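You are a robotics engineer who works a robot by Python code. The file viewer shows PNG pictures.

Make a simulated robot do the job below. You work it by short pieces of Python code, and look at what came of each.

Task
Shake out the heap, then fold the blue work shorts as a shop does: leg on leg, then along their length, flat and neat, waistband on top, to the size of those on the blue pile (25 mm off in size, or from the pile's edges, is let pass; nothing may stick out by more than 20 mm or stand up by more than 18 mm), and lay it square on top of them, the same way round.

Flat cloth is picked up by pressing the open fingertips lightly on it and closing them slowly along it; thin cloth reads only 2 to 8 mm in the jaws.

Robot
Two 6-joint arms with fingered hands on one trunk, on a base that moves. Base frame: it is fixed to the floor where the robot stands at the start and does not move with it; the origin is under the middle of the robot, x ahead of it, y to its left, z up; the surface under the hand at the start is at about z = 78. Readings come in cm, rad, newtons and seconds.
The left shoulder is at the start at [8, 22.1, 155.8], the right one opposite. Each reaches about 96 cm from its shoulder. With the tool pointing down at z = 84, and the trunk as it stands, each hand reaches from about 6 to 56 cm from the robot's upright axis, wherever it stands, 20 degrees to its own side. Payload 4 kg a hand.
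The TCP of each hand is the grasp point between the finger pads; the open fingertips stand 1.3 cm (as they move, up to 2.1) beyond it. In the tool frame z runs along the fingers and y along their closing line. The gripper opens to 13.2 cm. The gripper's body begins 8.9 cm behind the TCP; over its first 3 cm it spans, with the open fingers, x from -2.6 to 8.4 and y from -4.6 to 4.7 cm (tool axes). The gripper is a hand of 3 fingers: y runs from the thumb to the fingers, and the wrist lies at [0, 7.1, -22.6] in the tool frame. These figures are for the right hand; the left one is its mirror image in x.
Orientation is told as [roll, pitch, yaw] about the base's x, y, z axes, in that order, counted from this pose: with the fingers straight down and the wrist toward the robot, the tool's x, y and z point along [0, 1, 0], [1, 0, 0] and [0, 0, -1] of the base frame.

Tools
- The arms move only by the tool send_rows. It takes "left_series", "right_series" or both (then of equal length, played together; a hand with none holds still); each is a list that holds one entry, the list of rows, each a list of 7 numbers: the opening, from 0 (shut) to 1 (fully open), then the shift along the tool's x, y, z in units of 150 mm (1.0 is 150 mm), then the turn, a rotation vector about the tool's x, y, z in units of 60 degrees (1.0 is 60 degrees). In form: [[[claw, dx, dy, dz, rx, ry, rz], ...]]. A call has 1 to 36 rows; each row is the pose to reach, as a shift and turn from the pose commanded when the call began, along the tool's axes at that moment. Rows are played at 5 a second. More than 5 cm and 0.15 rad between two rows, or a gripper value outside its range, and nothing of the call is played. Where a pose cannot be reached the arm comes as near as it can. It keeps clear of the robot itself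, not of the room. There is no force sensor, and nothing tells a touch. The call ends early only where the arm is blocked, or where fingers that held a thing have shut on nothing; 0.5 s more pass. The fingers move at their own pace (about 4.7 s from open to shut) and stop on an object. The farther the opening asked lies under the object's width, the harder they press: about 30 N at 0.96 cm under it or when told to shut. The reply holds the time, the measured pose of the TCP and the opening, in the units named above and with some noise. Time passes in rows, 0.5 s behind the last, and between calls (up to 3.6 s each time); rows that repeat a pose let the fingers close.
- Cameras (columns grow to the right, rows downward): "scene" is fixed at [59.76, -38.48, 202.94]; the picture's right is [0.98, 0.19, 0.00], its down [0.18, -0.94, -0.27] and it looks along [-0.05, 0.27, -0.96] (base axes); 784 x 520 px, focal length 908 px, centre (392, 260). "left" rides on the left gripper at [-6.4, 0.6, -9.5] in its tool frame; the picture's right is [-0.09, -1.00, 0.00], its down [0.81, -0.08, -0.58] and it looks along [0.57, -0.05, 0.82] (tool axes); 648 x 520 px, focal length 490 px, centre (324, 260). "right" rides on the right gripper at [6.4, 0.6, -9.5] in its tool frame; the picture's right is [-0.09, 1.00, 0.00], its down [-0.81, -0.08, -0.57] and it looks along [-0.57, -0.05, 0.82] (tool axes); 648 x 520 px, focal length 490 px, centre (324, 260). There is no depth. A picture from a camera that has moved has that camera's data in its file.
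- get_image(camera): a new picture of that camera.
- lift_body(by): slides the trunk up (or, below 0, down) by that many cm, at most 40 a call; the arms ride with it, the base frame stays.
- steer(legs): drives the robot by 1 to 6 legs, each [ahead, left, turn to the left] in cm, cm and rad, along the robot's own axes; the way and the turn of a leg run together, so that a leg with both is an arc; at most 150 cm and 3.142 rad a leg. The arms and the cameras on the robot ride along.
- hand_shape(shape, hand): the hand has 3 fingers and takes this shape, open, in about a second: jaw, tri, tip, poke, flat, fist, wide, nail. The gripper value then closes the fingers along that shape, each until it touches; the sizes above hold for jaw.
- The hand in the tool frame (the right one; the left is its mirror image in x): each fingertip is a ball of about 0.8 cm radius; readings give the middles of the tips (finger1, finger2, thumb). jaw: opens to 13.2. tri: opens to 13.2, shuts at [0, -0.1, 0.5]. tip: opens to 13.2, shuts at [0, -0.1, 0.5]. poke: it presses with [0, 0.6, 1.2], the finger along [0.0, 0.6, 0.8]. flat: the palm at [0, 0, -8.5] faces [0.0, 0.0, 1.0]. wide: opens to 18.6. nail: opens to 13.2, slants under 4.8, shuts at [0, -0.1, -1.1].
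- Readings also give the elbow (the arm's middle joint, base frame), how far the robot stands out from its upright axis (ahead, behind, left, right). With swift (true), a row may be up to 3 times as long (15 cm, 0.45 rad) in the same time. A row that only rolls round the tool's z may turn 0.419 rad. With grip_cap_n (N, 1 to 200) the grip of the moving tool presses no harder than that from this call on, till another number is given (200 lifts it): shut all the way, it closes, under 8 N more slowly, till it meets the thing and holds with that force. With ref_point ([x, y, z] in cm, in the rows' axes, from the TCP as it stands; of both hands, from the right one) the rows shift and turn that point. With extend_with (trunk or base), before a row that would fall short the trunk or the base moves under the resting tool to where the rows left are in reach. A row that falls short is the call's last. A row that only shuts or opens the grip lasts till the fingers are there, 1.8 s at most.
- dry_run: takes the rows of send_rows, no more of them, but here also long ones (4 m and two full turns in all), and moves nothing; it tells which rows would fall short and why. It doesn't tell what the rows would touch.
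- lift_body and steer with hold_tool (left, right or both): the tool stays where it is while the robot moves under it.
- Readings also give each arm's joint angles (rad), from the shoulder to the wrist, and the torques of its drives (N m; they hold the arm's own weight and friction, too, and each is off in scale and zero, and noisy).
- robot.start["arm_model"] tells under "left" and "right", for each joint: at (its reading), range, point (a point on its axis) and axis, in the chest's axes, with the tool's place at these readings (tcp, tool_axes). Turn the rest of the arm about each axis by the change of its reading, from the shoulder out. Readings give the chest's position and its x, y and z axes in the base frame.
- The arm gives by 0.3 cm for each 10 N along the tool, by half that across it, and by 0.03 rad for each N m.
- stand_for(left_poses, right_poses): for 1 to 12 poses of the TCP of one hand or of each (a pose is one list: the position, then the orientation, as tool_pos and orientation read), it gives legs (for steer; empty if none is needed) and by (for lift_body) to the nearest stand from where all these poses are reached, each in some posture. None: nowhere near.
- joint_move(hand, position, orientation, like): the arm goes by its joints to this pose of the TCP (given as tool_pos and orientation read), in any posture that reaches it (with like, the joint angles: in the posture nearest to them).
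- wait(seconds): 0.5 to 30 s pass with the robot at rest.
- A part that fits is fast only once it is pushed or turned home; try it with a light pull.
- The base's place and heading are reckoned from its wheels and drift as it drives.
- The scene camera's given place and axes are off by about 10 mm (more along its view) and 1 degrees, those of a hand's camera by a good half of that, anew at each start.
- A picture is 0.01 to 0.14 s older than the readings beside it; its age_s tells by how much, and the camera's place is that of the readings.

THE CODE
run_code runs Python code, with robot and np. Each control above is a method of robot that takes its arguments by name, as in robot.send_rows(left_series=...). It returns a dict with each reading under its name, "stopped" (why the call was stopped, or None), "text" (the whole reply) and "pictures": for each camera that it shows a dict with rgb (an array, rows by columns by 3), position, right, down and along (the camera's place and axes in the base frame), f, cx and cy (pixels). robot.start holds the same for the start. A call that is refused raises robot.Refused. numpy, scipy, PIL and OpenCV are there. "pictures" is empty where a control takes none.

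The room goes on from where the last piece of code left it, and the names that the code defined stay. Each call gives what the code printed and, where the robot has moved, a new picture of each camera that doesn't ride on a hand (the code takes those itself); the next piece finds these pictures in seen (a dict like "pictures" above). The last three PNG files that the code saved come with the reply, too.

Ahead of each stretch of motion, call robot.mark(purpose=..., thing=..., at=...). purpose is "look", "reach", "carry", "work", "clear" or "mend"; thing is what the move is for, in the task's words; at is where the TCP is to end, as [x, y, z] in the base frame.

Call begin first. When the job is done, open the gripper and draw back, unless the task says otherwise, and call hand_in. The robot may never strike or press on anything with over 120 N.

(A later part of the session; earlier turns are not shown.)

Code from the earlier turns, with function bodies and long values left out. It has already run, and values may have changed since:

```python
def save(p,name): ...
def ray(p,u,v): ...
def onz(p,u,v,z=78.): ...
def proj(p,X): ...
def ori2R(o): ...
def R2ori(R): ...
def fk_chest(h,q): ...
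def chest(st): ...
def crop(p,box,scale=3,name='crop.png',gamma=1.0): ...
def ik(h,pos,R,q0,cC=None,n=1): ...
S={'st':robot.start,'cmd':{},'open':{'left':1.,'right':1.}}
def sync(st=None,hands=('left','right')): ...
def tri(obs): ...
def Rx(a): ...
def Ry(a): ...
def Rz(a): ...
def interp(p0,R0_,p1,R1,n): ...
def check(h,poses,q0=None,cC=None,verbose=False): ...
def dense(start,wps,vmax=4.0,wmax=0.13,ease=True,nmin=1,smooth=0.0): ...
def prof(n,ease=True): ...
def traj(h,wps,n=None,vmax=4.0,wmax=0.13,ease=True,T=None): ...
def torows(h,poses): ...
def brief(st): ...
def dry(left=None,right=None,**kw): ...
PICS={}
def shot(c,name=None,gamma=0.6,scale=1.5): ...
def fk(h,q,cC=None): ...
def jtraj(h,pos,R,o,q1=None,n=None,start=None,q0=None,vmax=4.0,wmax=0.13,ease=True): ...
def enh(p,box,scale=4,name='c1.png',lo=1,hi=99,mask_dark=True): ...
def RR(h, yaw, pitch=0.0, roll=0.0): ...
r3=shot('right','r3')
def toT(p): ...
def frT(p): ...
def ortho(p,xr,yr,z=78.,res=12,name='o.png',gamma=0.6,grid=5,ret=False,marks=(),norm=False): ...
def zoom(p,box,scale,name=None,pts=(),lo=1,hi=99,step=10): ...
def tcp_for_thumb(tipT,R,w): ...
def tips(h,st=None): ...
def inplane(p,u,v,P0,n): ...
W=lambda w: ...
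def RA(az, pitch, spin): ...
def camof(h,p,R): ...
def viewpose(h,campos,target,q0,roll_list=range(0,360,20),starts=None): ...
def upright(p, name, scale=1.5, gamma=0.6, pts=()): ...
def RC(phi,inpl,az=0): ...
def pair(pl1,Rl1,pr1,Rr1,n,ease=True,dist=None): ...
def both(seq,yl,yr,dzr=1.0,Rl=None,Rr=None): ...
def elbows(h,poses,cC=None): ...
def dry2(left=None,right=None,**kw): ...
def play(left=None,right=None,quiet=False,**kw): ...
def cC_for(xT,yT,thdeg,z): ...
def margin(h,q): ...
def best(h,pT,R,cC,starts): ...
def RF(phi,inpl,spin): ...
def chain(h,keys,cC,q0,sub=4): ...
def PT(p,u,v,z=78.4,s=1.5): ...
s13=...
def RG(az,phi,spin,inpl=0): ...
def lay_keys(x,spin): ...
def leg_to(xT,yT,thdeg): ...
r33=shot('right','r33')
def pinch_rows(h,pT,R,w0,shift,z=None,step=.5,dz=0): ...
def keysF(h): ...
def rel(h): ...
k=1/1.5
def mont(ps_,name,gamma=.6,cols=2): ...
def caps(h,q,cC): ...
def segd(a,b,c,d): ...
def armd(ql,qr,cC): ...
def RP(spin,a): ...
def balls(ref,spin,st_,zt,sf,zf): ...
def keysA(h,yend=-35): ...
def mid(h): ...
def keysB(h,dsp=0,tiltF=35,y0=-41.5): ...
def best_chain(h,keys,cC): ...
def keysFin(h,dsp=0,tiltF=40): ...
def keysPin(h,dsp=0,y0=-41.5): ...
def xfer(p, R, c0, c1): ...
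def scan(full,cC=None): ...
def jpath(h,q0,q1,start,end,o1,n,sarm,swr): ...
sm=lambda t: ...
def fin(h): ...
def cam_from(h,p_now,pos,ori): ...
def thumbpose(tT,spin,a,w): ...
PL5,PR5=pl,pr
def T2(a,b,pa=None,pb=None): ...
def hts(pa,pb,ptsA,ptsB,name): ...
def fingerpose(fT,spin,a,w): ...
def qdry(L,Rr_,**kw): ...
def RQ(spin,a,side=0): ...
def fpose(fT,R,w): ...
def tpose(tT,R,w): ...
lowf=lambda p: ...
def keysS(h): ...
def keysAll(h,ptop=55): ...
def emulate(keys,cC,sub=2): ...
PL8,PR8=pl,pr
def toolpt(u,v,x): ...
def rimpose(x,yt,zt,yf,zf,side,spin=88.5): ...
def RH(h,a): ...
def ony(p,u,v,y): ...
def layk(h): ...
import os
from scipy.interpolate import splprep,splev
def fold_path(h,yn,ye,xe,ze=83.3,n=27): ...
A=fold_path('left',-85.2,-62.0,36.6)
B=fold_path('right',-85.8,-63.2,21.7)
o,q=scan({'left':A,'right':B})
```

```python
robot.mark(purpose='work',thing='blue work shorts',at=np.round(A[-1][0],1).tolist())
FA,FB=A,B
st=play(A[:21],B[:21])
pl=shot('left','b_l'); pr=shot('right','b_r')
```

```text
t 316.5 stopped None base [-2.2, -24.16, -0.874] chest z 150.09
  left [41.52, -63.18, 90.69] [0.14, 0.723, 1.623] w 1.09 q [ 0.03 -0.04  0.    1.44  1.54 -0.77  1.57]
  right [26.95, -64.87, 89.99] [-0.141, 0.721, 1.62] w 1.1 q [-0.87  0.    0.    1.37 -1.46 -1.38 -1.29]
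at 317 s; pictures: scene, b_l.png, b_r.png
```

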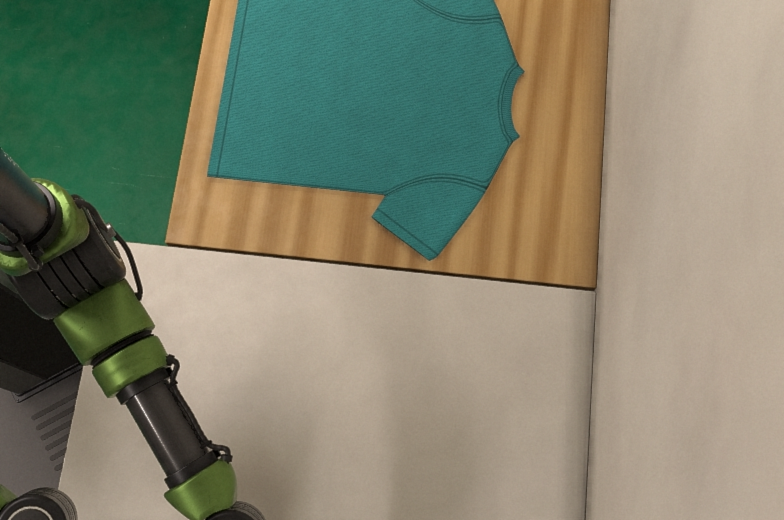

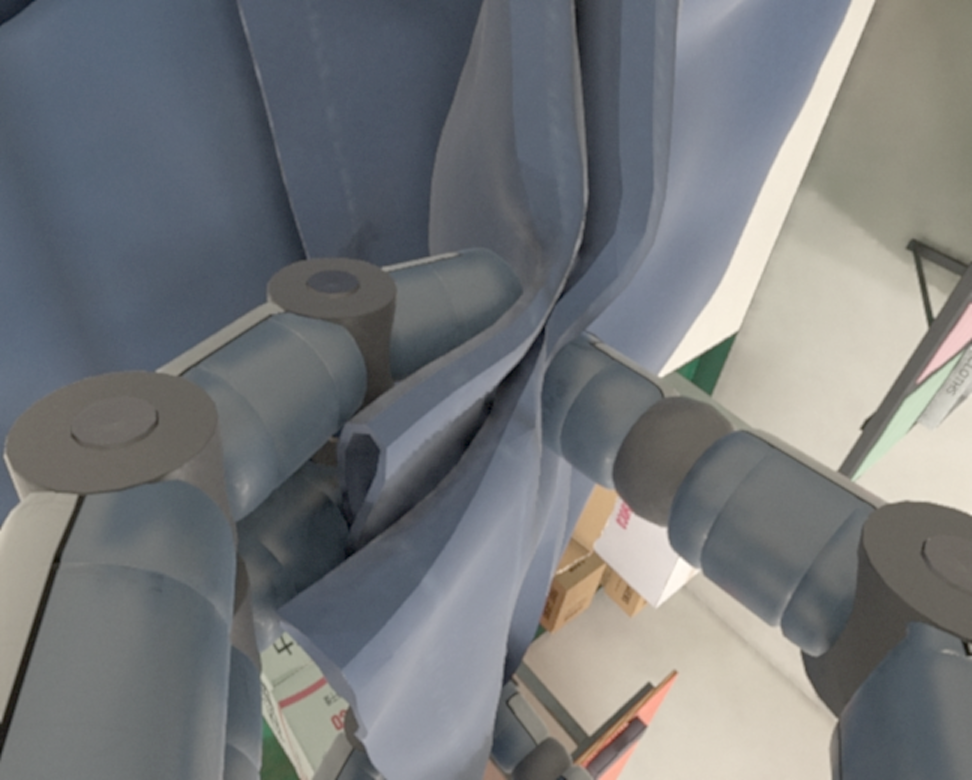

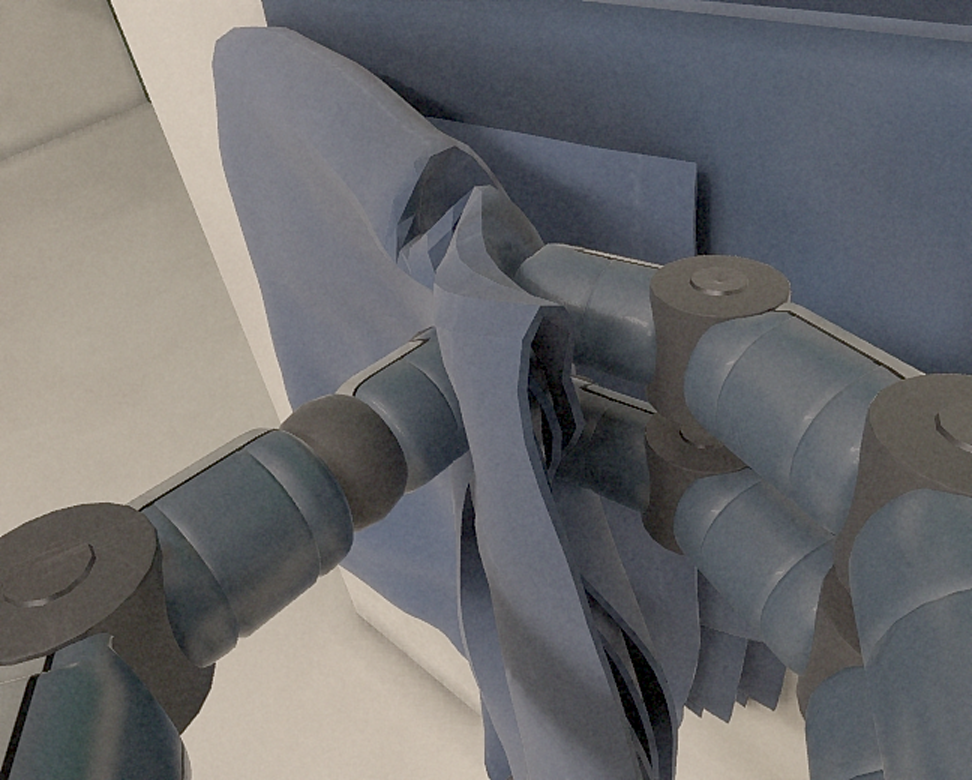

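```python
print(toT(pr['position']),toT(pl['position']))
for n_,(u,v,z) in {'nose tip':(214,60,82.5),'nose tip2':(240,28,82),'nose tip3':(283,28,81.5),'pile nose':(265,12,80.6),'hem corner':(696,163,81.4),'hem':(696,600,81.4),'leg edge':(440,119,81.4),'pile near':(600,2,80.8),'pile near2':(968,38,80.8),'nose mid':(250,250,83),'nose mid2':(290,400,83)}.items(): print(n_,np.round(PT(pr,u,v,z),1))
for n_,(u,v,z) in {'nose':(845,0,82.5),'nose2':(765,180,82.5),'nose3':(712,295,82.5),'hem':(238,0,81.4),'hem2':(305,255,81.4)}.items(): print(n_,np.round(PT(pl,u,v,z),1))
```

```text
[ 14.37 -60.61  96.07] [ 44.32 -60.33  96.68]
nose tip [ 21.9 -86.   82.5]
nose tip2 [ 20.9 -84.5  82. ]
nose tip3 [ 20.9 -82.8  81.5]
pile nose [ 20.8 -85.   80.6]
hem corner [ 22.3 -68.   81.4]
hem [ 39.2 -66.6  81.4]
leg edge [ 22.7 -76.2  81.4]
pile near [ 19.3 -71.   80.8]
pile near2 [ 19.3 -63.5  80.8]
nose mid [ 29.9 -87.6  83. ]
nose mid2 [ 39.7 -89.5  83. ]
nose [ 36.3 -91.8  82.5]
nose2 [ 28.9 -90.6  82.5]
nose3 [ 23.  -89.5  82.5]
hem [ 39.3 -67.3  81.4]
hem2 [ 32.9 -68.1  81.4]
at 317 s; pictures: none, as the robot has not moved
```

```python
def shifted(F,dy):
    n=len(F); return [(p+frT(np.array([0,dy*(i+1)/n,0])),R,o) for i,(p,R,o) in enumerate(F)]
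A=shifted(FA[21:],.2); B=shifted(FB[21:],.3)
robot.mark(purpose='work',thing='blue work shorts',at=np.round(A[-1][0],1).tolist())
st=play(A,B)
pl=shot('left','b_l'); pr=shot('right','b_r'); print(tips('left'),tips('right'))
```

```text
t 318.1 stopped None base [-2.2, -24.16, -0.874] chest z 150.09
  left [41.3, -58.68, 83.42] [0.138, 0.791, 1.621] w 1.09 q [ 0.14 -0.04  0.    1.16  1.83 -0.92  1.16]
  right [26.62, -60.87, 83.48] [-0.141, 0.785, 1.621] w 1.1 q [-1.    0.1   0.    1.   -1.52 -1.5  -1.  ]
[[ 37.79 -61.38  82.47]
 [ 35.33 -61.15  82.64]
 [ 36.52 -62.19  83.9 ]] [[ 20.75 -62.31  82.35]
 [ 23.01 -62.18  82.61]
 [ 21.75 -63.38  83.84]]
at 319 s; pictures: scene, b_l.png, b_r.png
```

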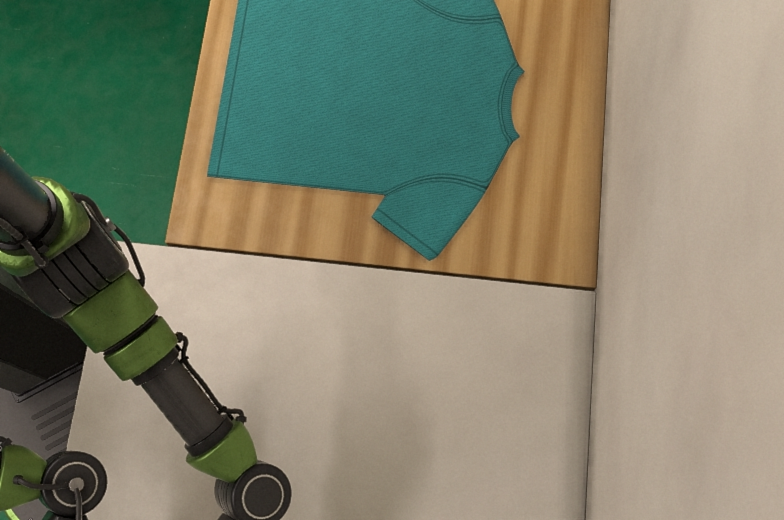

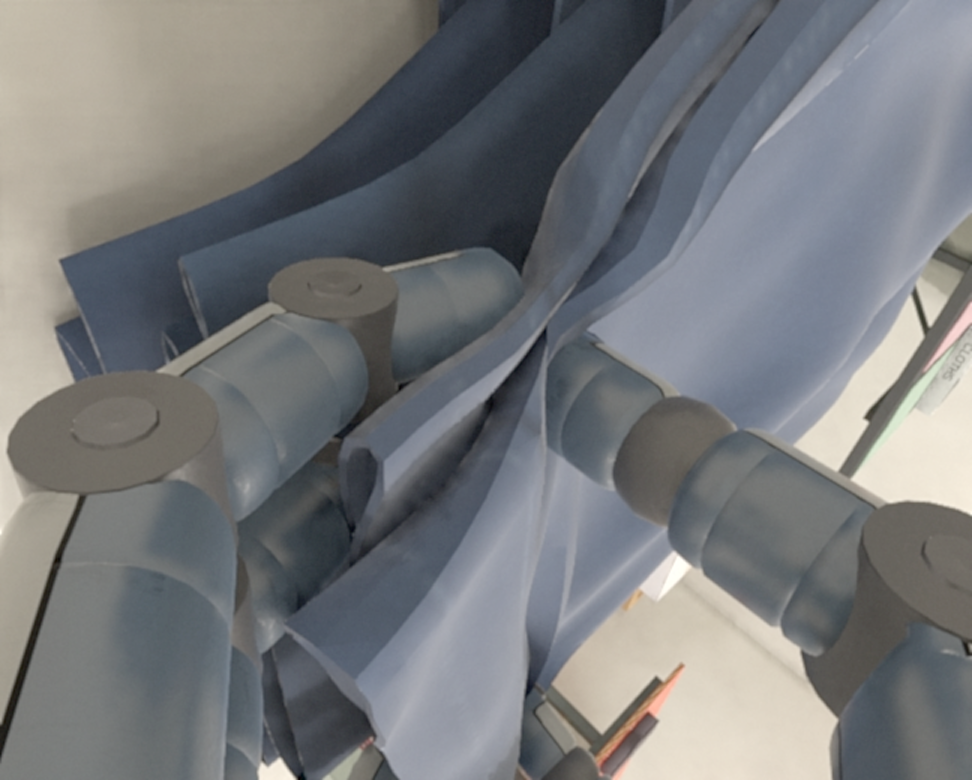

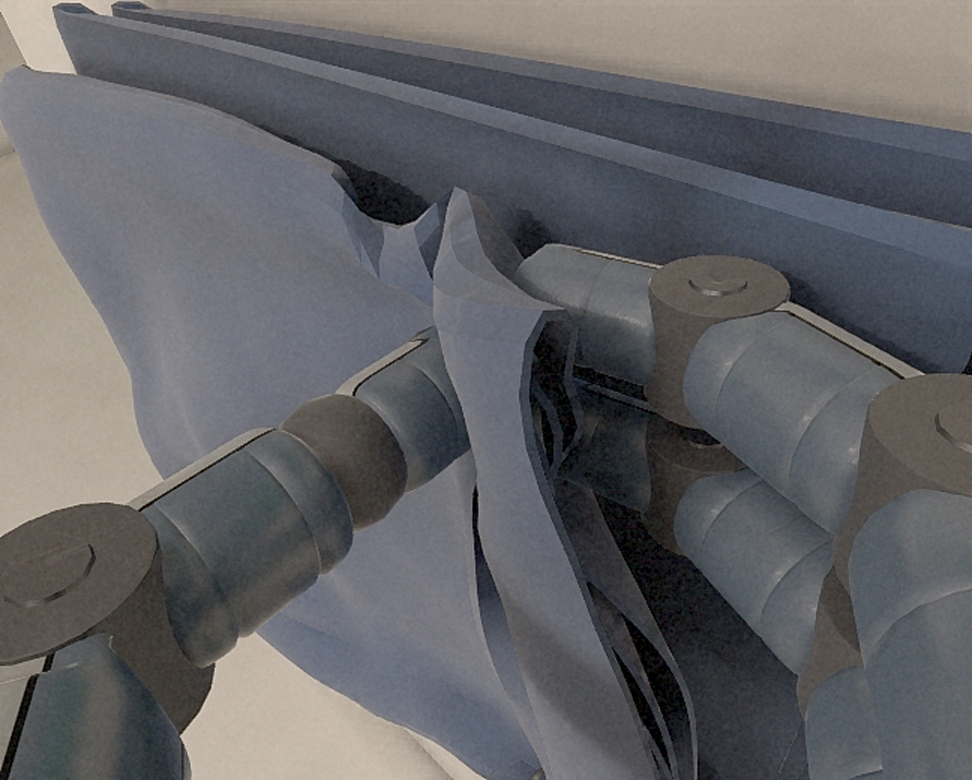

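```python
def ray(p,u,v,s=1.5):
    d=np.array(p['along'])+(u/s-p['cx'])/p['f']*np.array(p['right'])+(v/s-p['cy'])/p['f']*np.array(p['down'])
    return toT(np.array(p['position'])),toT(d)
def PY(p,u,v,y,s=1.5):
    o,d=ray(p,u,v,s); return o+d*(y-o[1])/d[1]
def PX(p,u,v,x,s=1.5):
    o,d=ray(p,u,v,s); return o+d*(x-o[0])/d[0]
print(toT(pr['position']),toT(pl['position']))
for u,v in [(25,66),(5,75),(0,110),(40,230),(130,375),(137,440),(165,480),(260,635),(350,700),(480,775)]:
    print((u,v),np.round(PY(pr,u,v,-84),1),np.round(PY(pr,u,v,-78),1))
print('pile',np.round(PT(pr,58,14,80.8),1),np.round(PT(pr,75,70,80.8),1))
for u,v in [(972,205),(930,260),(880,340),(800,430),(670,550),(540,690)]:
    print((u,v),np.round(PY(pl,u,v,-85),1),np.round(PY(pl,u,v,-79),1))
```

```text
[ 14.35 -56.22  89.16] [ 44.47 -55.41  89.  ]
(25, 66) [ 20.7 -84.   82.6] [ 19.3 -78.   84. ]
(5, 75) [ 20.7 -84.   83.3] [ 19.3 -78.   84.6]
(0, 110) [ 21.6 -84.   83.9] [ 20. -78.  85.]
(40, 230) [ 25.5 -84.   84.7] [ 23.1 -78.   85.6]
(130, 375) [ 32.3 -84.   84.5] [ 28.4 -78.   85.5]
(137, 440) [ 35.3 -84.   85.6] [ 30.8 -78.   86.3]
(165, 480) [ 38.  -84.   85.4] [ 32.9 -78.   86.2]
(260, 635) [ 51.7 -84.   85.4] [ 43.6 -78.   86.2]
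(350, 700) [ 64.4 -84.   82.6] [ 53.6 -78.   84. ]
(480, 775) [ 94.8 -84.   74.4] [ 77.4 -78.   77.6]
pile [ 12.9 -87.7  80.8] [ 14.2 -88.6  80.8]
(972, 205) [ 32.2 -85.   85.1] [ 34.7 -79.   85.9]
(930, 260) [ 29.7 -85.   84.8] [ 32.7 -79.   85.6]
(880, 340) [ 25.6 -85.   84.7] [ 29.4 -79.   85.5]
(800, 430) [ 19.1 -85.   83.6] [ 24.2 -79.   84.7]
(670, 550) [  4.7 -85.   80.1] [ 12.7 -79.   81.9]
(540, 690) [-26.9 -85.   73.9] [-12.4 -79.   76.9]
at 319 s; pictures: none, as the robot has not moved
```

```python
for n in ['PL5','PR5']:
    p=globals()[n]; crop(p,(0,0,648,520),1.5,n+'.png',0.6)
crop(PR8,(0,0,648,520),1.5,'PR8.png',0.6)
```

```text
at 319 s; pictures: PL5.png, PR5.png, PR8.png
```

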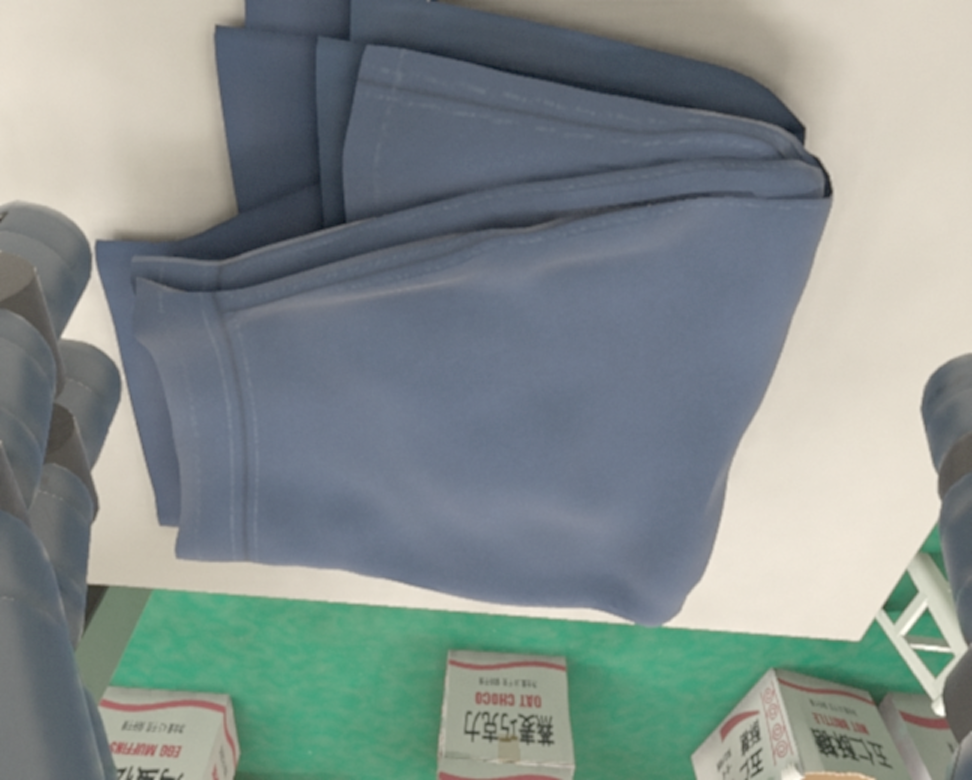

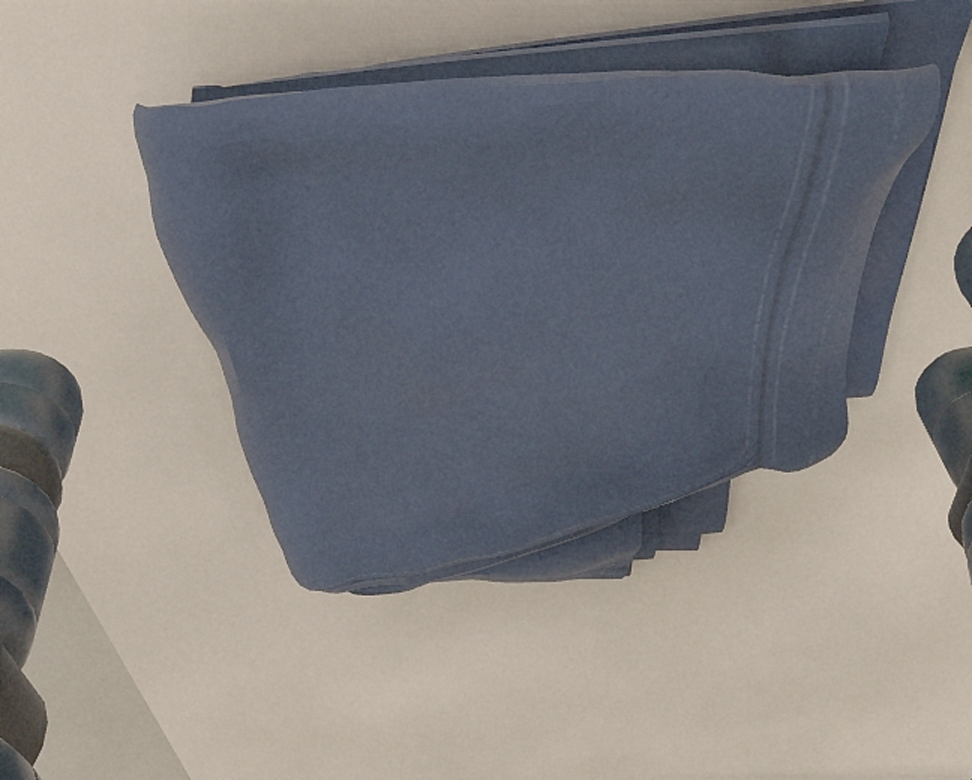

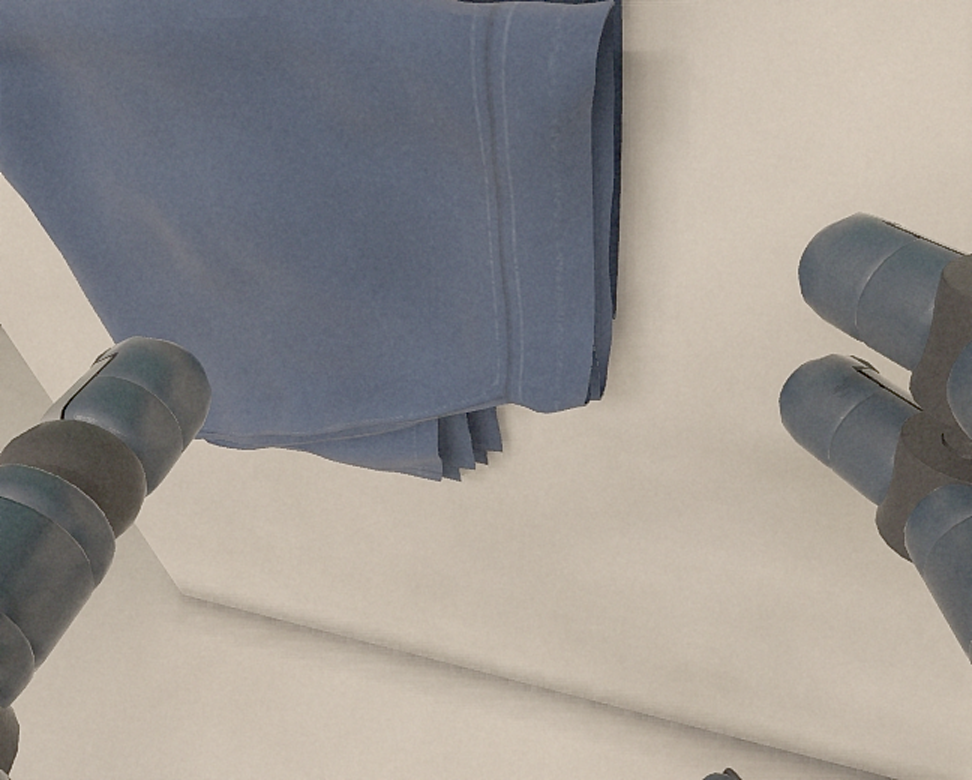

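```python
def ray(p,u,v):
    return np.array(p['position'],float),np.array(p['along'])+(u-p['cx'])/p['f']*np.array(p['right'])+(v-p['cy'])/p['f']*np.array(p['down'])
def rayT(p,u,v,s=1.5):
    o,d=ray(p,u/s,v/s); return toT(o),toT(d)
def PY(p,u,v,y,s=1.5):
    o,d=rayT(p,u,v,s); return o+d*(y-o[1])/d[1]
def PX(p,u,v,x,s=1.5):
    o,d=rayT(p,u,v,s); return o+d*(x-o[0])/d[0]
print('pile',np.round(PT(pr,58,14,80.8),1),np.round(PT(pr,75,70,80.8),1))
zoom(pr,(0,0,330,220),3.2,'z1.png')
# first placement: nose, hem, rim
for n_,(a,b) in {'nose far':((828,195),(310,588)),'nose near':((660,622),(135,105)),'rim near':((176,557),(938,67)),'hem far':((368,46),(630,575))}.items():
    print(n_,T2(a,b,PL5,PR5))
print(k)
```

```text
pile [ 19.7 -84.7  80.8] [ 21.6 -85.6  80.8]
nose far (array([ 45.68, -85.97,  84.09]), [[-7.8, -1.6], [-4.9, 2.2]])
nose near (array([ 19.34, -85.94,  83.68]), [[-0.5, -0.2], [-1.0, 0.2]])
rim near (array([ 20.99, -57.21,  82.72]), [[-6.6, 2.1], [-11.2, 0.2]])
hem far (array([ 48.84, -67.89,  81.74]), [[-12.6, -0.3], [-7.9, -0.1]])
0.6666666666666666
at 319 s; pictures: z1.png
```

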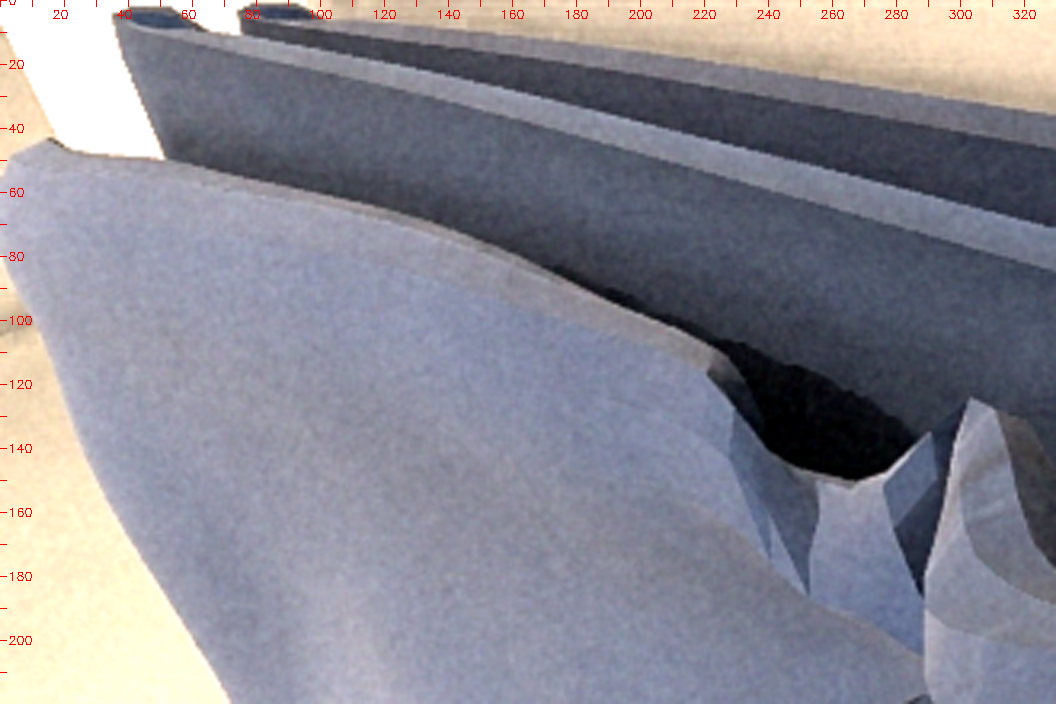

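```python
FT={h:tips(h)[:2].mean(0) for h in ('left','right')}; print(FT)
def rel(h,dy,dz,w,a=45): return fpose(FT[h]+[0,dy,dz],RH(h,a),w)
for h in FT: print(np.round(toT(rel(h,0,0,1.1)[0]),2),np.round(toT(S['cmd'][h][0]),2))
ws=[1.6,2.15,2.7,3.25,3.8,4.3,4.5]
A=[rel('left',.1*i,-.03*i,w) for i,w in enumerate(ws)]; B=[rel('right',.1*i,-.03*i,w) for i,w in enumerate(ws)]
if dry2(A,B):
    robot.mark(purpose='clear',thing='blue work shorts',at=np.round(A[-1][0],1).tolist())
    st=play(A,B); pl=shot('left','b_l'); pr=shot('right','b_r'); print(tips('left'),tips('right'))
```

```text
{'left': array([ 36.56, -61.26,  82.55]), 'right': array([ 21.88, -62.24,  82.48])}
[ 36.61 -61.87  83.86] [ 36.6 -61.8  83.3]
[ 21.79 -62.85  83.78] [ 21.7 -62.9  83.3]
t 324.3 stopped None base [-2.2, -24.16, -0.874] chest z 150.09
  left [41.34, -59.38, 84.96] [0.138, 0.789, 1.621] w 4.38 q [ 0.12 -0.05  0.    1.23  1.8  -0.9   1.22]
  right [26.66, -61.41, 84.88] [-0.14, 0.784, 1.621] w 4.51 q [-0.98  0.08  0.    1.08 -1.52 -1.49 -1.06]
[[ 37.75 -60.81  82.36]
 [ 35.38 -60.47  82.45]
 [ 36.5  -64.9   86.88]] [[ 20.69 -61.58  82.27]
 [ 23.05 -61.38  82.48]
 [ 21.76 -65.81  86.89]]
at 325 s; pictures: scene, b_l.png, b_r.png
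```

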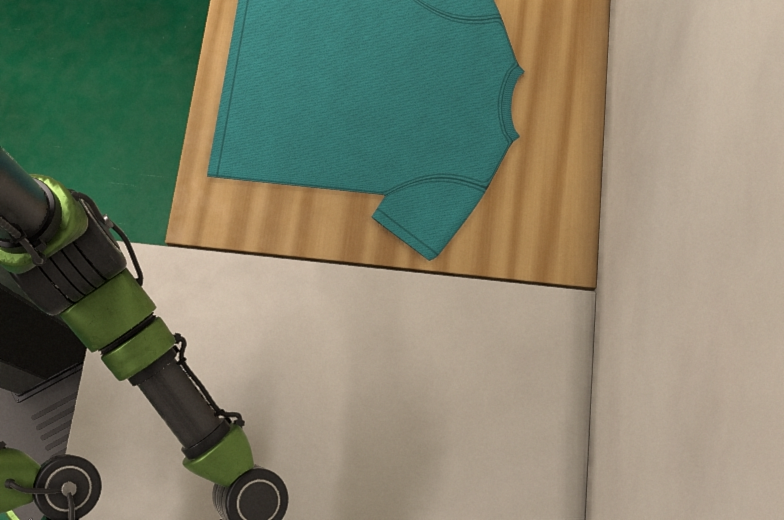

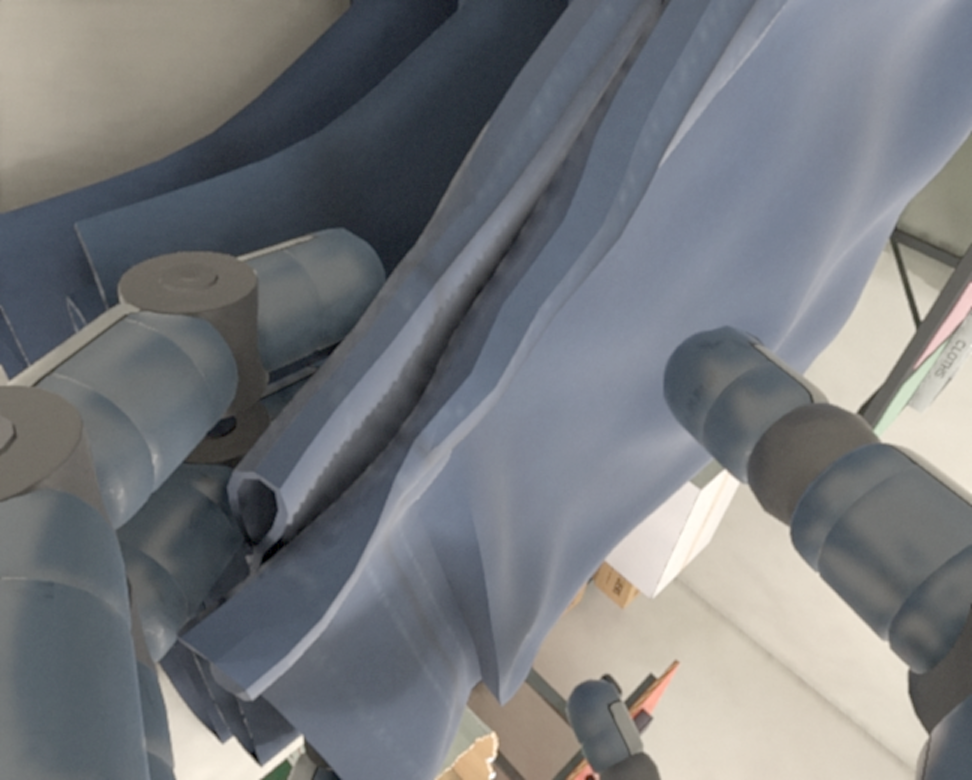

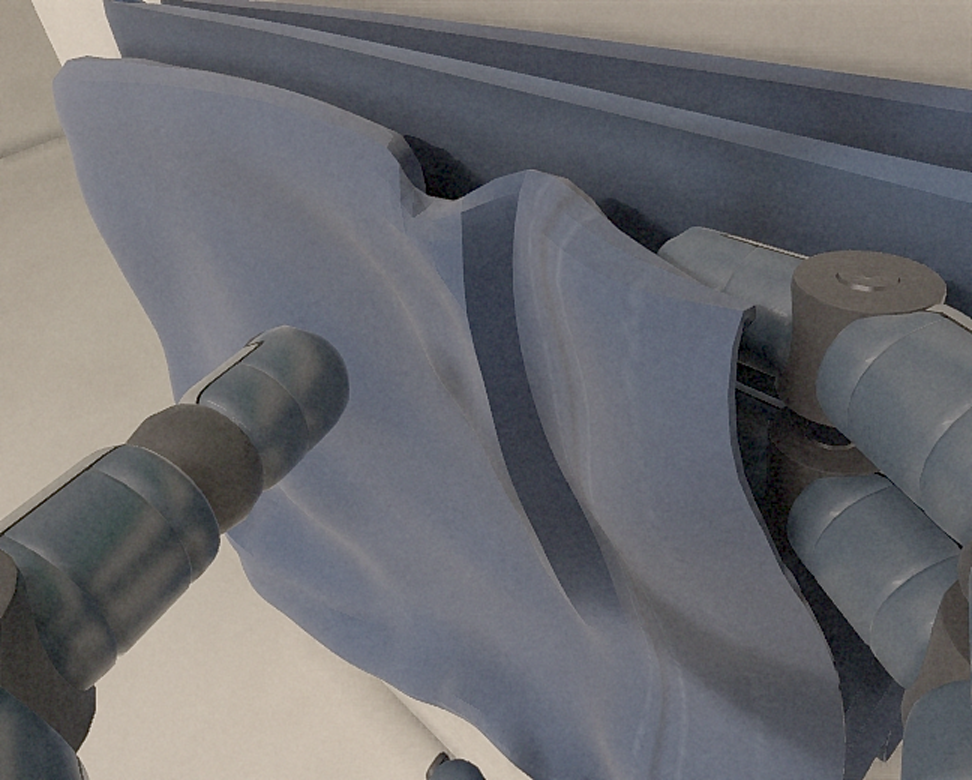

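```python
print(toT(pr['position']),toT(pl['position']))
for n_,(u,v) in {'rim near':(752,310),'rim2':(733,430),'rim3':(790,570),'rim4':(840,680),'band edge':(530,172),'valley':(450,200),'kink':(395,135),'ridge':(465,212)}.items():
    print(n_,[np.round(PT(pr,u,v,z),1).tolist() for z in (82,83,84,85)])
for n_,(u,v) in {'rim far low':(240,475),'rim far top':(182,635),'rim far top2':(250,697),'ridge':(503,698)}.items():
    print(n_,[np.round(PT(pl,u,v,z),1).tolist() for z in (83,84,85,86)])
zoom(pr,(230,60,648,420),2.4,'z1.png',step=20)
```

```text
[ 14.37 -56.75  90.57] [ 44.46 -56.12  90.55]
rim near [[21.2, -60.7, 82.0], [20.4, -60.2, 83.0], [19.6, -59.7, 84.0], [18.8, -59.3, 85.0]]
rim2 [[23.7, -60.6, 82.0], [22.6, -60.2, 83.0], [21.5, -59.7, 84.0], [20.4, -59.3, 85.0]]
rim3 [[26.4, -59.2, 82.0], [25.0, -58.9, 83.0], [23.6, -58.6, 84.0], [22.2, -58.3, 85.0]]
rim4 [[28.7, -57.7, 82.0], [27.1, -57.6, 83.0], [25.4, -57.5, 84.0], [23.7, -57.4, 85.0]]
band edge [[20.1, -64.9, 82.0], [19.4, -64.0, 83.0], [18.7, -63.0, 84.0], [18.1, -62.1, 85.0]]
valley [[21.3, -67.2, 82.0], [20.4, -66.0, 83.0], [19.6, -64.8, 84.0], [18.8, -63.5, 85.0]]
kink [[20.2, -68.6, 82.0], [19.5, -67.2, 83.0], [18.9, -65.8, 84.0], [18.2, -64.4, 85.0]]
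ridge [[21.4, -66.8, 82.0], [20.6, -65.6, 83.0], [19.8, -64.4, 84.0], [18.9, -63.3, 85.0]]
rim far low [[35.1, -59.0, 83.0], [36.4, -58.6, 84.0], [37.6, -58.2, 85.0], [38.8, -57.8, 86.0]]
rim far top [[32.1, -57.3, 83.0], [33.7, -57.2, 84.0], [35.4, -57.0, 85.0], [37.0, -56.8, 86.0]]
rim far top2 [[28.4, -58.0, 83.0], [30.5, -57.8, 84.0], [32.6, -57.5, 85.0], [34.8, -57.3, 86.0]]
ridge [[12.8, -67.8, 83.0], [17.0, -66.2, 84.0], [21.2, -64.7, 85.0], [25.4, -63.1, 86.0]]
at 325 s; pictures: z1.png
```

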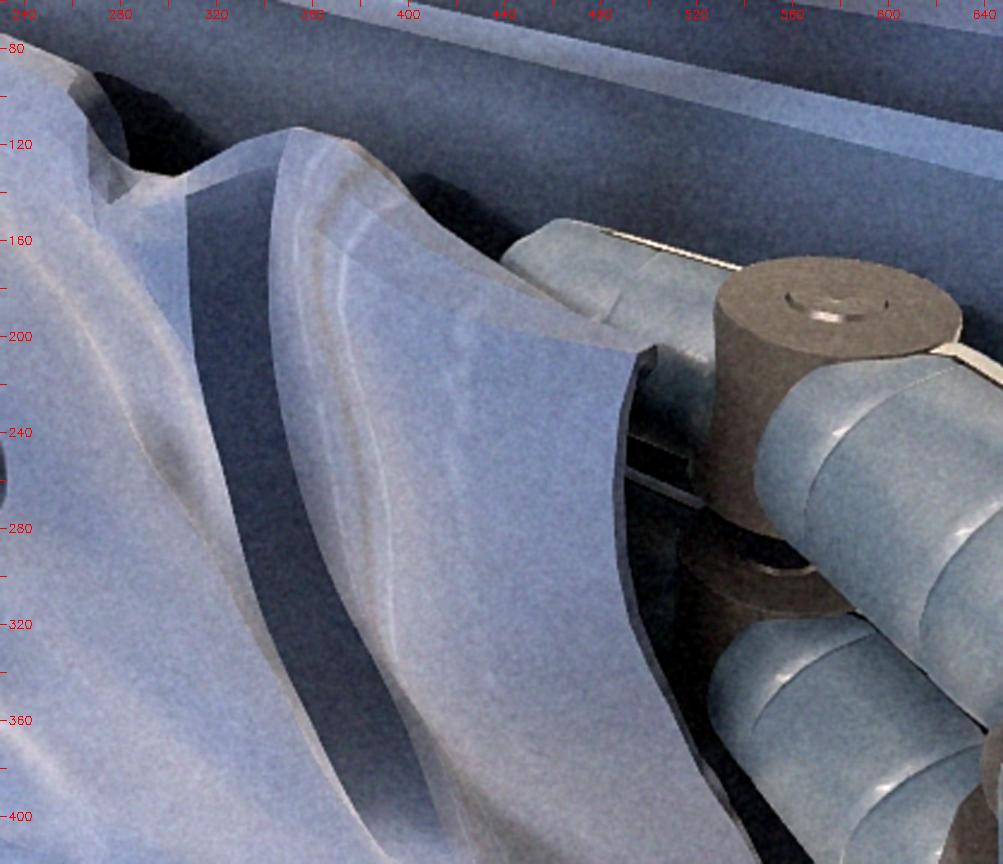

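```python
F0=tips('right')[:2].mean(0); print(F0)
def fr(h,F,w,a): 
    p,R,o=fpose(np.array(F),RH(h,a),w); return (p,R,o)
B=[]
for dy,dz,w,a in [(.1,.3,4.4,47),(.25,.7,4.0,50),(.4,1.0,3.45,52),(.45,1.05,2.9,53),(.45,1.05,2.35,53),(.45,1.05,1.8,53),(.45,1.05,1.3,53)]:
    B.append(fr('right',F0+[0,dy,dz],w,a))
p,R,o=fr('right',F0+[0,.45,1.05],1.1,53); B+= [(p,R,0.),(p,R,0.)]
if dry2(None,B):
    robot.mark(purpose='mend',thing='blue work shorts',at=np.round(B[-1][0],1).tolist())
    st=play(None,B); pr=shot('right','b_r'); print(tips('right'))
```

```text
[ 21.87 -61.48  82.38]
t 327.8 stopped None base [-2.2, -24.16, -0.874] chest z 150.09
  left [41.35, -59.34, 84.96] [0.138, 0.789, 1.621] w 4.38 q [ 0.12 -0.05  0.    1.23  1.8  -0.9   1.22]
  right [26.54, -59.39, 84.89] [-0.133, 0.927, 1.627] w 0.0 q [-1.07  0.15  0.    0.88 -1.6  -1.63 -0.95]
[[ 20.78 -61.47  83.92]
 [ 23.12 -61.27  84.18]
 [ 21.86 -62.32  85.35]]
at 328 s; pictures: scene, b_r.png
```

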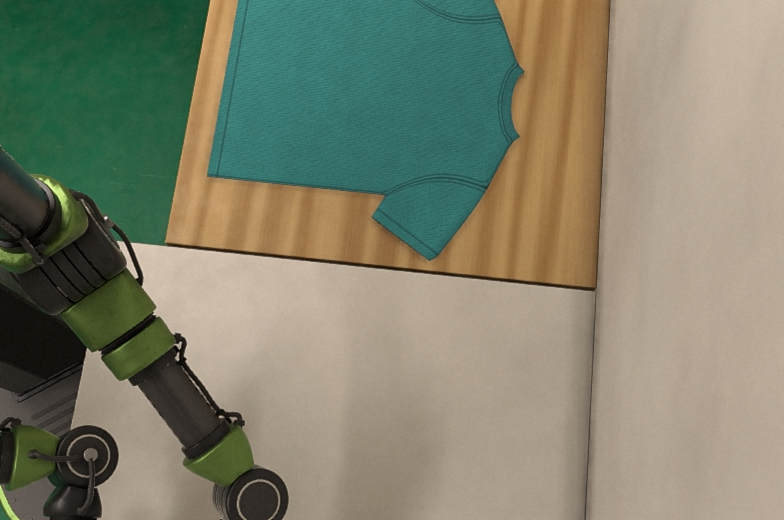

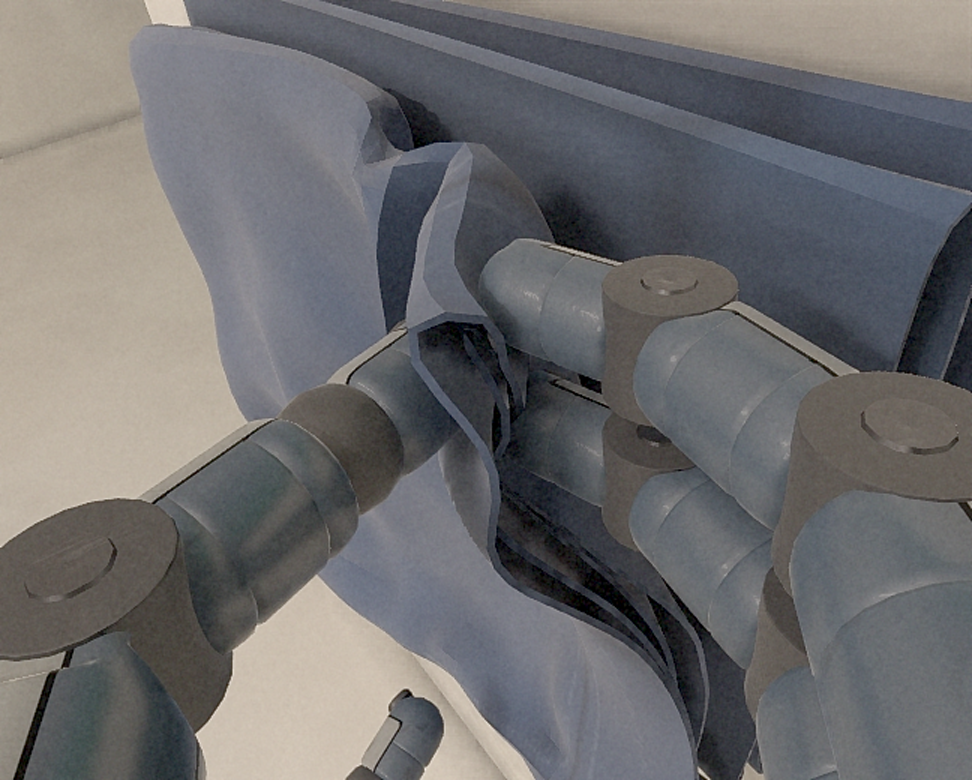

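```python
p0=toT(S['cmd']['right'][0]); print(p0)
p1=np.array([21.8,p0[1]+3.2,83.2])
B=traj('right',[(frT(p0+[0,1.8,-.4]),RH('right',52),0.),(frT(p1),RH('right',48),0.)],n=6)
if dry2(None,B):
    robot.mark(purpose='mend',thing='blue work shorts',at=np.round(B[-1][0],1).tolist())
    st=play(None,B); pr=shot('right','b_r'); pl=shot('left','b_l'); print(tips('right'))
```

```text
[ 21.79 -61.44  84.8 ]
t 333.5 stopped None base [-2.2, -24.16, -0.874] chest z 150.09
  left [41.35, -59.34, 84.96] [0.138, 0.789, 1.621] w 4.38 q [ 0.12 -0.05  0.    1.23  1.8  -0.9   1.22]
  right [26.27, -56.33, 83.23] [-0.136, 0.838, 1.625] w 0.0 q [-1.14  0.16  0.    0.88 -1.5  -1.64 -0.94]
[[ 20.75 -58.31  82.24]
 [ 23.09 -58.13  82.53]
 [ 21.87 -59.1   83.61]]
at 334 s; pictures: scene, b_r.png, b_l.png
```

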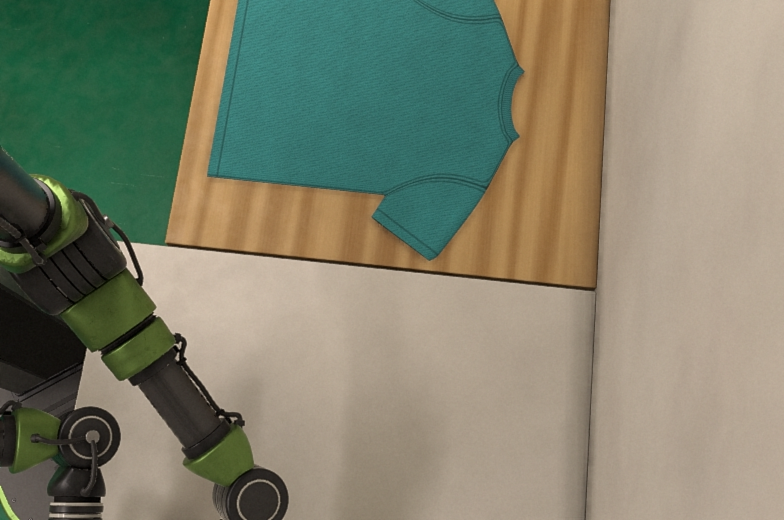

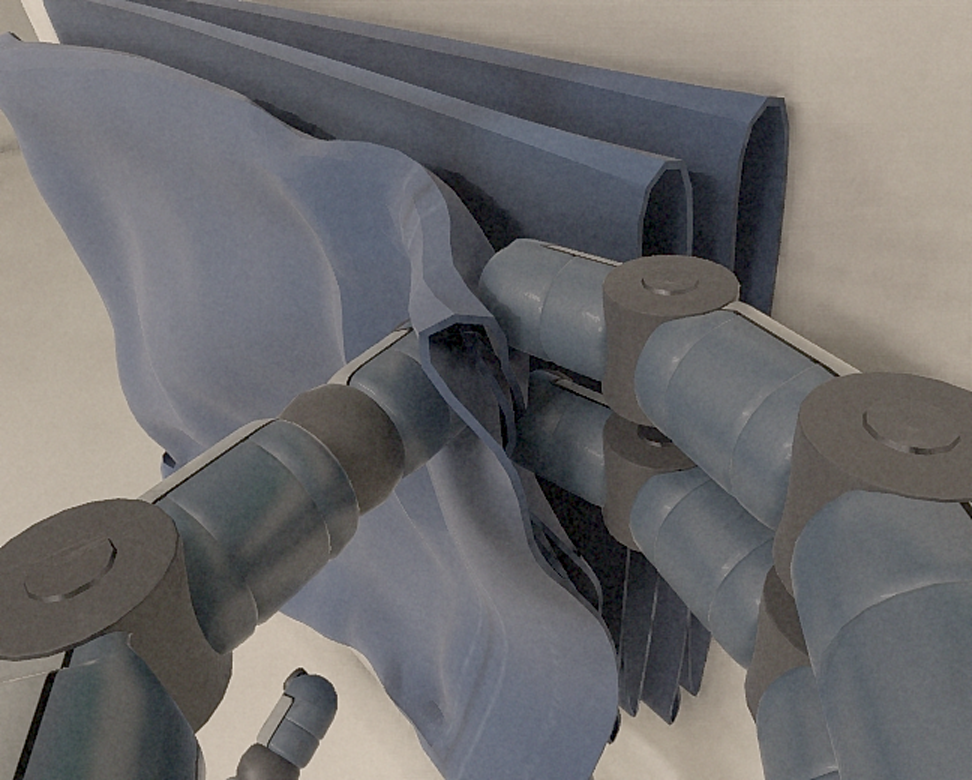

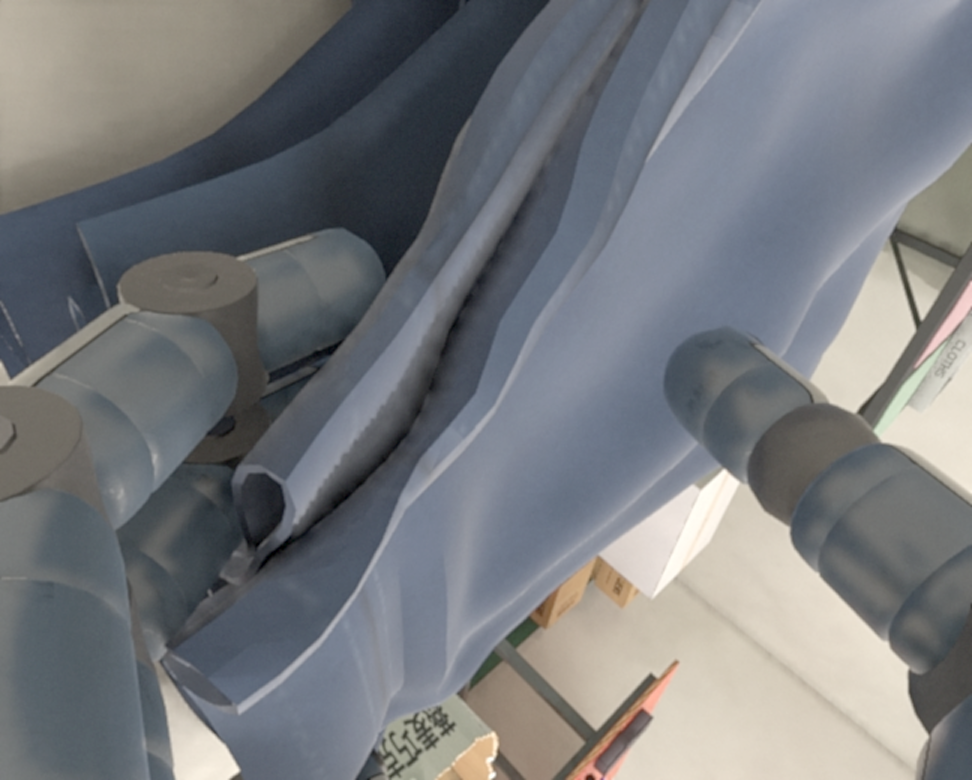

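```python
FL=tips('left')[:2].mean(0); FR=tips('right')[:2].mean(0); print(FL,FR)
A=[fr('left',FL+d,w,45) for d,w in [([.4,.2,-.15],4.6),([1.4,.8,-.25],4.8),([2.7,1.7,-.25],5),([3.9,2.7,-.25],5.3),([5,3.8,-.1],5.7),([6,4.8,.5],6.2)]]
B=[S['cmd']['right']+(0.,)]*3+[fr('right',FR+d,w,48) for d,w in [([0,0,0],.5),([0,.05,-.1],1.0),([0,.15,-.2],1.55),([0,.3,-.3],2.1),([0,.5,-.35],2.65),([0,.9,-.4],3.2),([0,1.7,-.4],3.7),([0,2.8,-.35],4.2),([0,3.9,.1],4.7),([0,4.6,1.1],5.2)]]
def cont(h,first,wps,n):
    keep=(S['cmd'][h],S['open'][h]); S['cmd'][h]=first[-1][:2]; S['open'][h]=first[-1][2]
    try: t=traj(h,wps,n=n)
    finally: S['cmd'][h],S['open'][h]=keep
    return first+t
VL=(frT(np.array([47.,-72,102])),RQ(88.5,0,0),1.); VR=(frT(np.array([20.,-72,102])),RQ(88.5,0,0),1.)
A=cont('left',A,[(frT(np.array([44.,-58.5,92])),RQ(88.5,35,7),.68),VL],n=24)
B=cont('right',B,[(frT(np.array([21.5,-56.5,92])),RQ(88.5,38,-7),.6),VR],n=17)
print(len(A),len(B))
o,q=scan({'left':A,'right':B}); print(np.round(o,2).T); print(dry2(A,B))
print([np.round(toT(p+R@np.array([0,-(o_*13.18/2+.9),.42])),1).tolist() for p,R,o_ in B])
```

```text
[ 36.58 -60.6   82.4 ] [ 21.92 -58.22  82.39]
30 30
[[  6.05   6.55   6.92   7.32   7.8    8.28   8.34   8.42   8.44   8.21   7.83   7.24   6.37   5.91   4.94   3.91   3.17   3.45   4.06   4.84   5.7    6.63
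    7.62   8.65   9.7   10.75  11.81  12.86  13.39  13.65]
 [  0.     0.     0.     0.     0.     0.     0.     0.     0.     0.     0.     0.     0.     0.     0.     0.     0.     0.     0.     0.     0.     0.
    0.     0.     0.     0.     0.     0.     0.     0.  ]
 [  0.     0.     0.     0.     0.     0.     0.01   0.03   0.03   0.03   0.03   0.03   0.04   0.04   0.04   0.05   0.05   0.06   0.06   0.06   0.06   0.06
    0.06   0.06   0.06   0.06   0.06   0.06   0.04   0.02]
 [ 83.2   83.2   83.2   83.5   83.58  83.69  83.79  83.95  84.1   84.29  84.52  85.16  86.34  87.02  88.37  90.07  91.76  92.71  93.54  94.37  95.2   96.03
   96.86  97.69  98.52  99.35 100.18 101.   101.67 102.  ]]
True
[[21.8, -59.2, 83.6], [21.8, -59.2, 83.6], [21.8, -59.2, 83.6], [21.9, -59.6, 84.1], [21.9, -59.9, 84.3], [21.9, -60.2, 84.7], [21.8, -60.4, 85.0], [21.8, -60.6, 85.3], [21.8, -60.5, 85.7], [21.8, -60.1, 86.1], [21.8, -59.3, 86.5], [21.8, -58.5, 87.3], [21.8, -58.2, 88.7], [21.7, -58.5, 89.4], [21.7, -59.0, 90.9], [21.6, -59.7, 92.7], [21.5, -60.5, 94.4], [21.3, -62.0, 95.3], [21.2, -63.6, 96.0], [21.1, -65.2, 96.7], [21.0, -66.8, 97.3], [20.8, -68.4, 97.9], [20.7, -70.0, 98.5], [20.6, -71.5, 99.1], [20.4, -73.1, 99.6], [20.3, -74.6, 100.1], [20.1, -76.2, 100.6], [20.0, -77.7, 101.1], [19.9, -78.9, 101.4], [19.8, -79.5, 101.6]]
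at 336 s; pictures: scene
```

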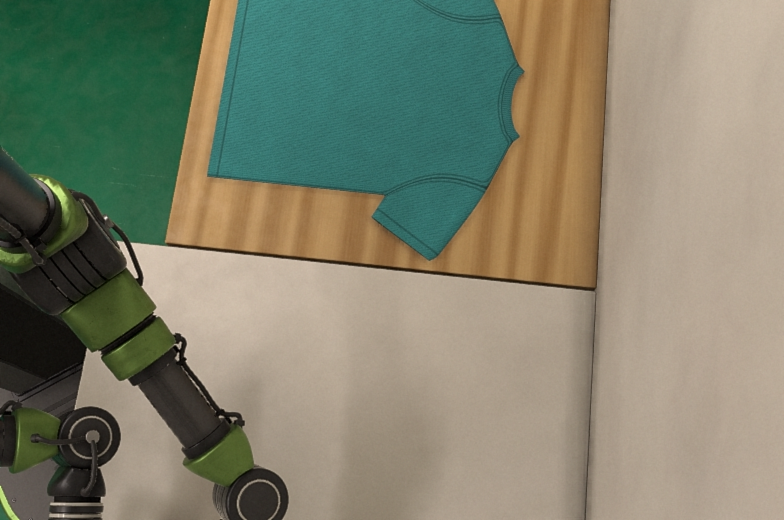

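```python
robot.mark(purpose='clear',thing='blue work shorts',at=np.round(B[-1][0],1).tolist())
FA,FB=A,B
st=play(A[:14],B[:14]); pl=shot('left','b_l'); pr=shot('right','b_r'); print(tips('left'),tips('right'))
```

```text
t 339.7 stopped None base [-2.2, -24.16, -0.874] chest z 150.09
  left [48.83, -56.14, 93.11] [0.106, 0.55, 1.616] w 9.57 q [ 0.25 -0.02  0.    1.59  1.2  -1.02  1.87]
  right [26.06, -53.66, 87.13] [-0.133, 0.82, 1.628] w 5.42 q [-1.2   0.09  0.    1.12 -1.47 -1.7  -1.1 ]
[[ 45.6  -55.49  89.71]
 [ 43.24 -55.29  89.9 ]
 [ 44.09 -64.64  95.55]] [[ 20.68 -53.6   84.15]
 [ 23.06 -53.38  84.41]
 [ 21.78 -58.29  89.53]]
at 340 s; pictures: scene, b_l.png, b_r.png
```

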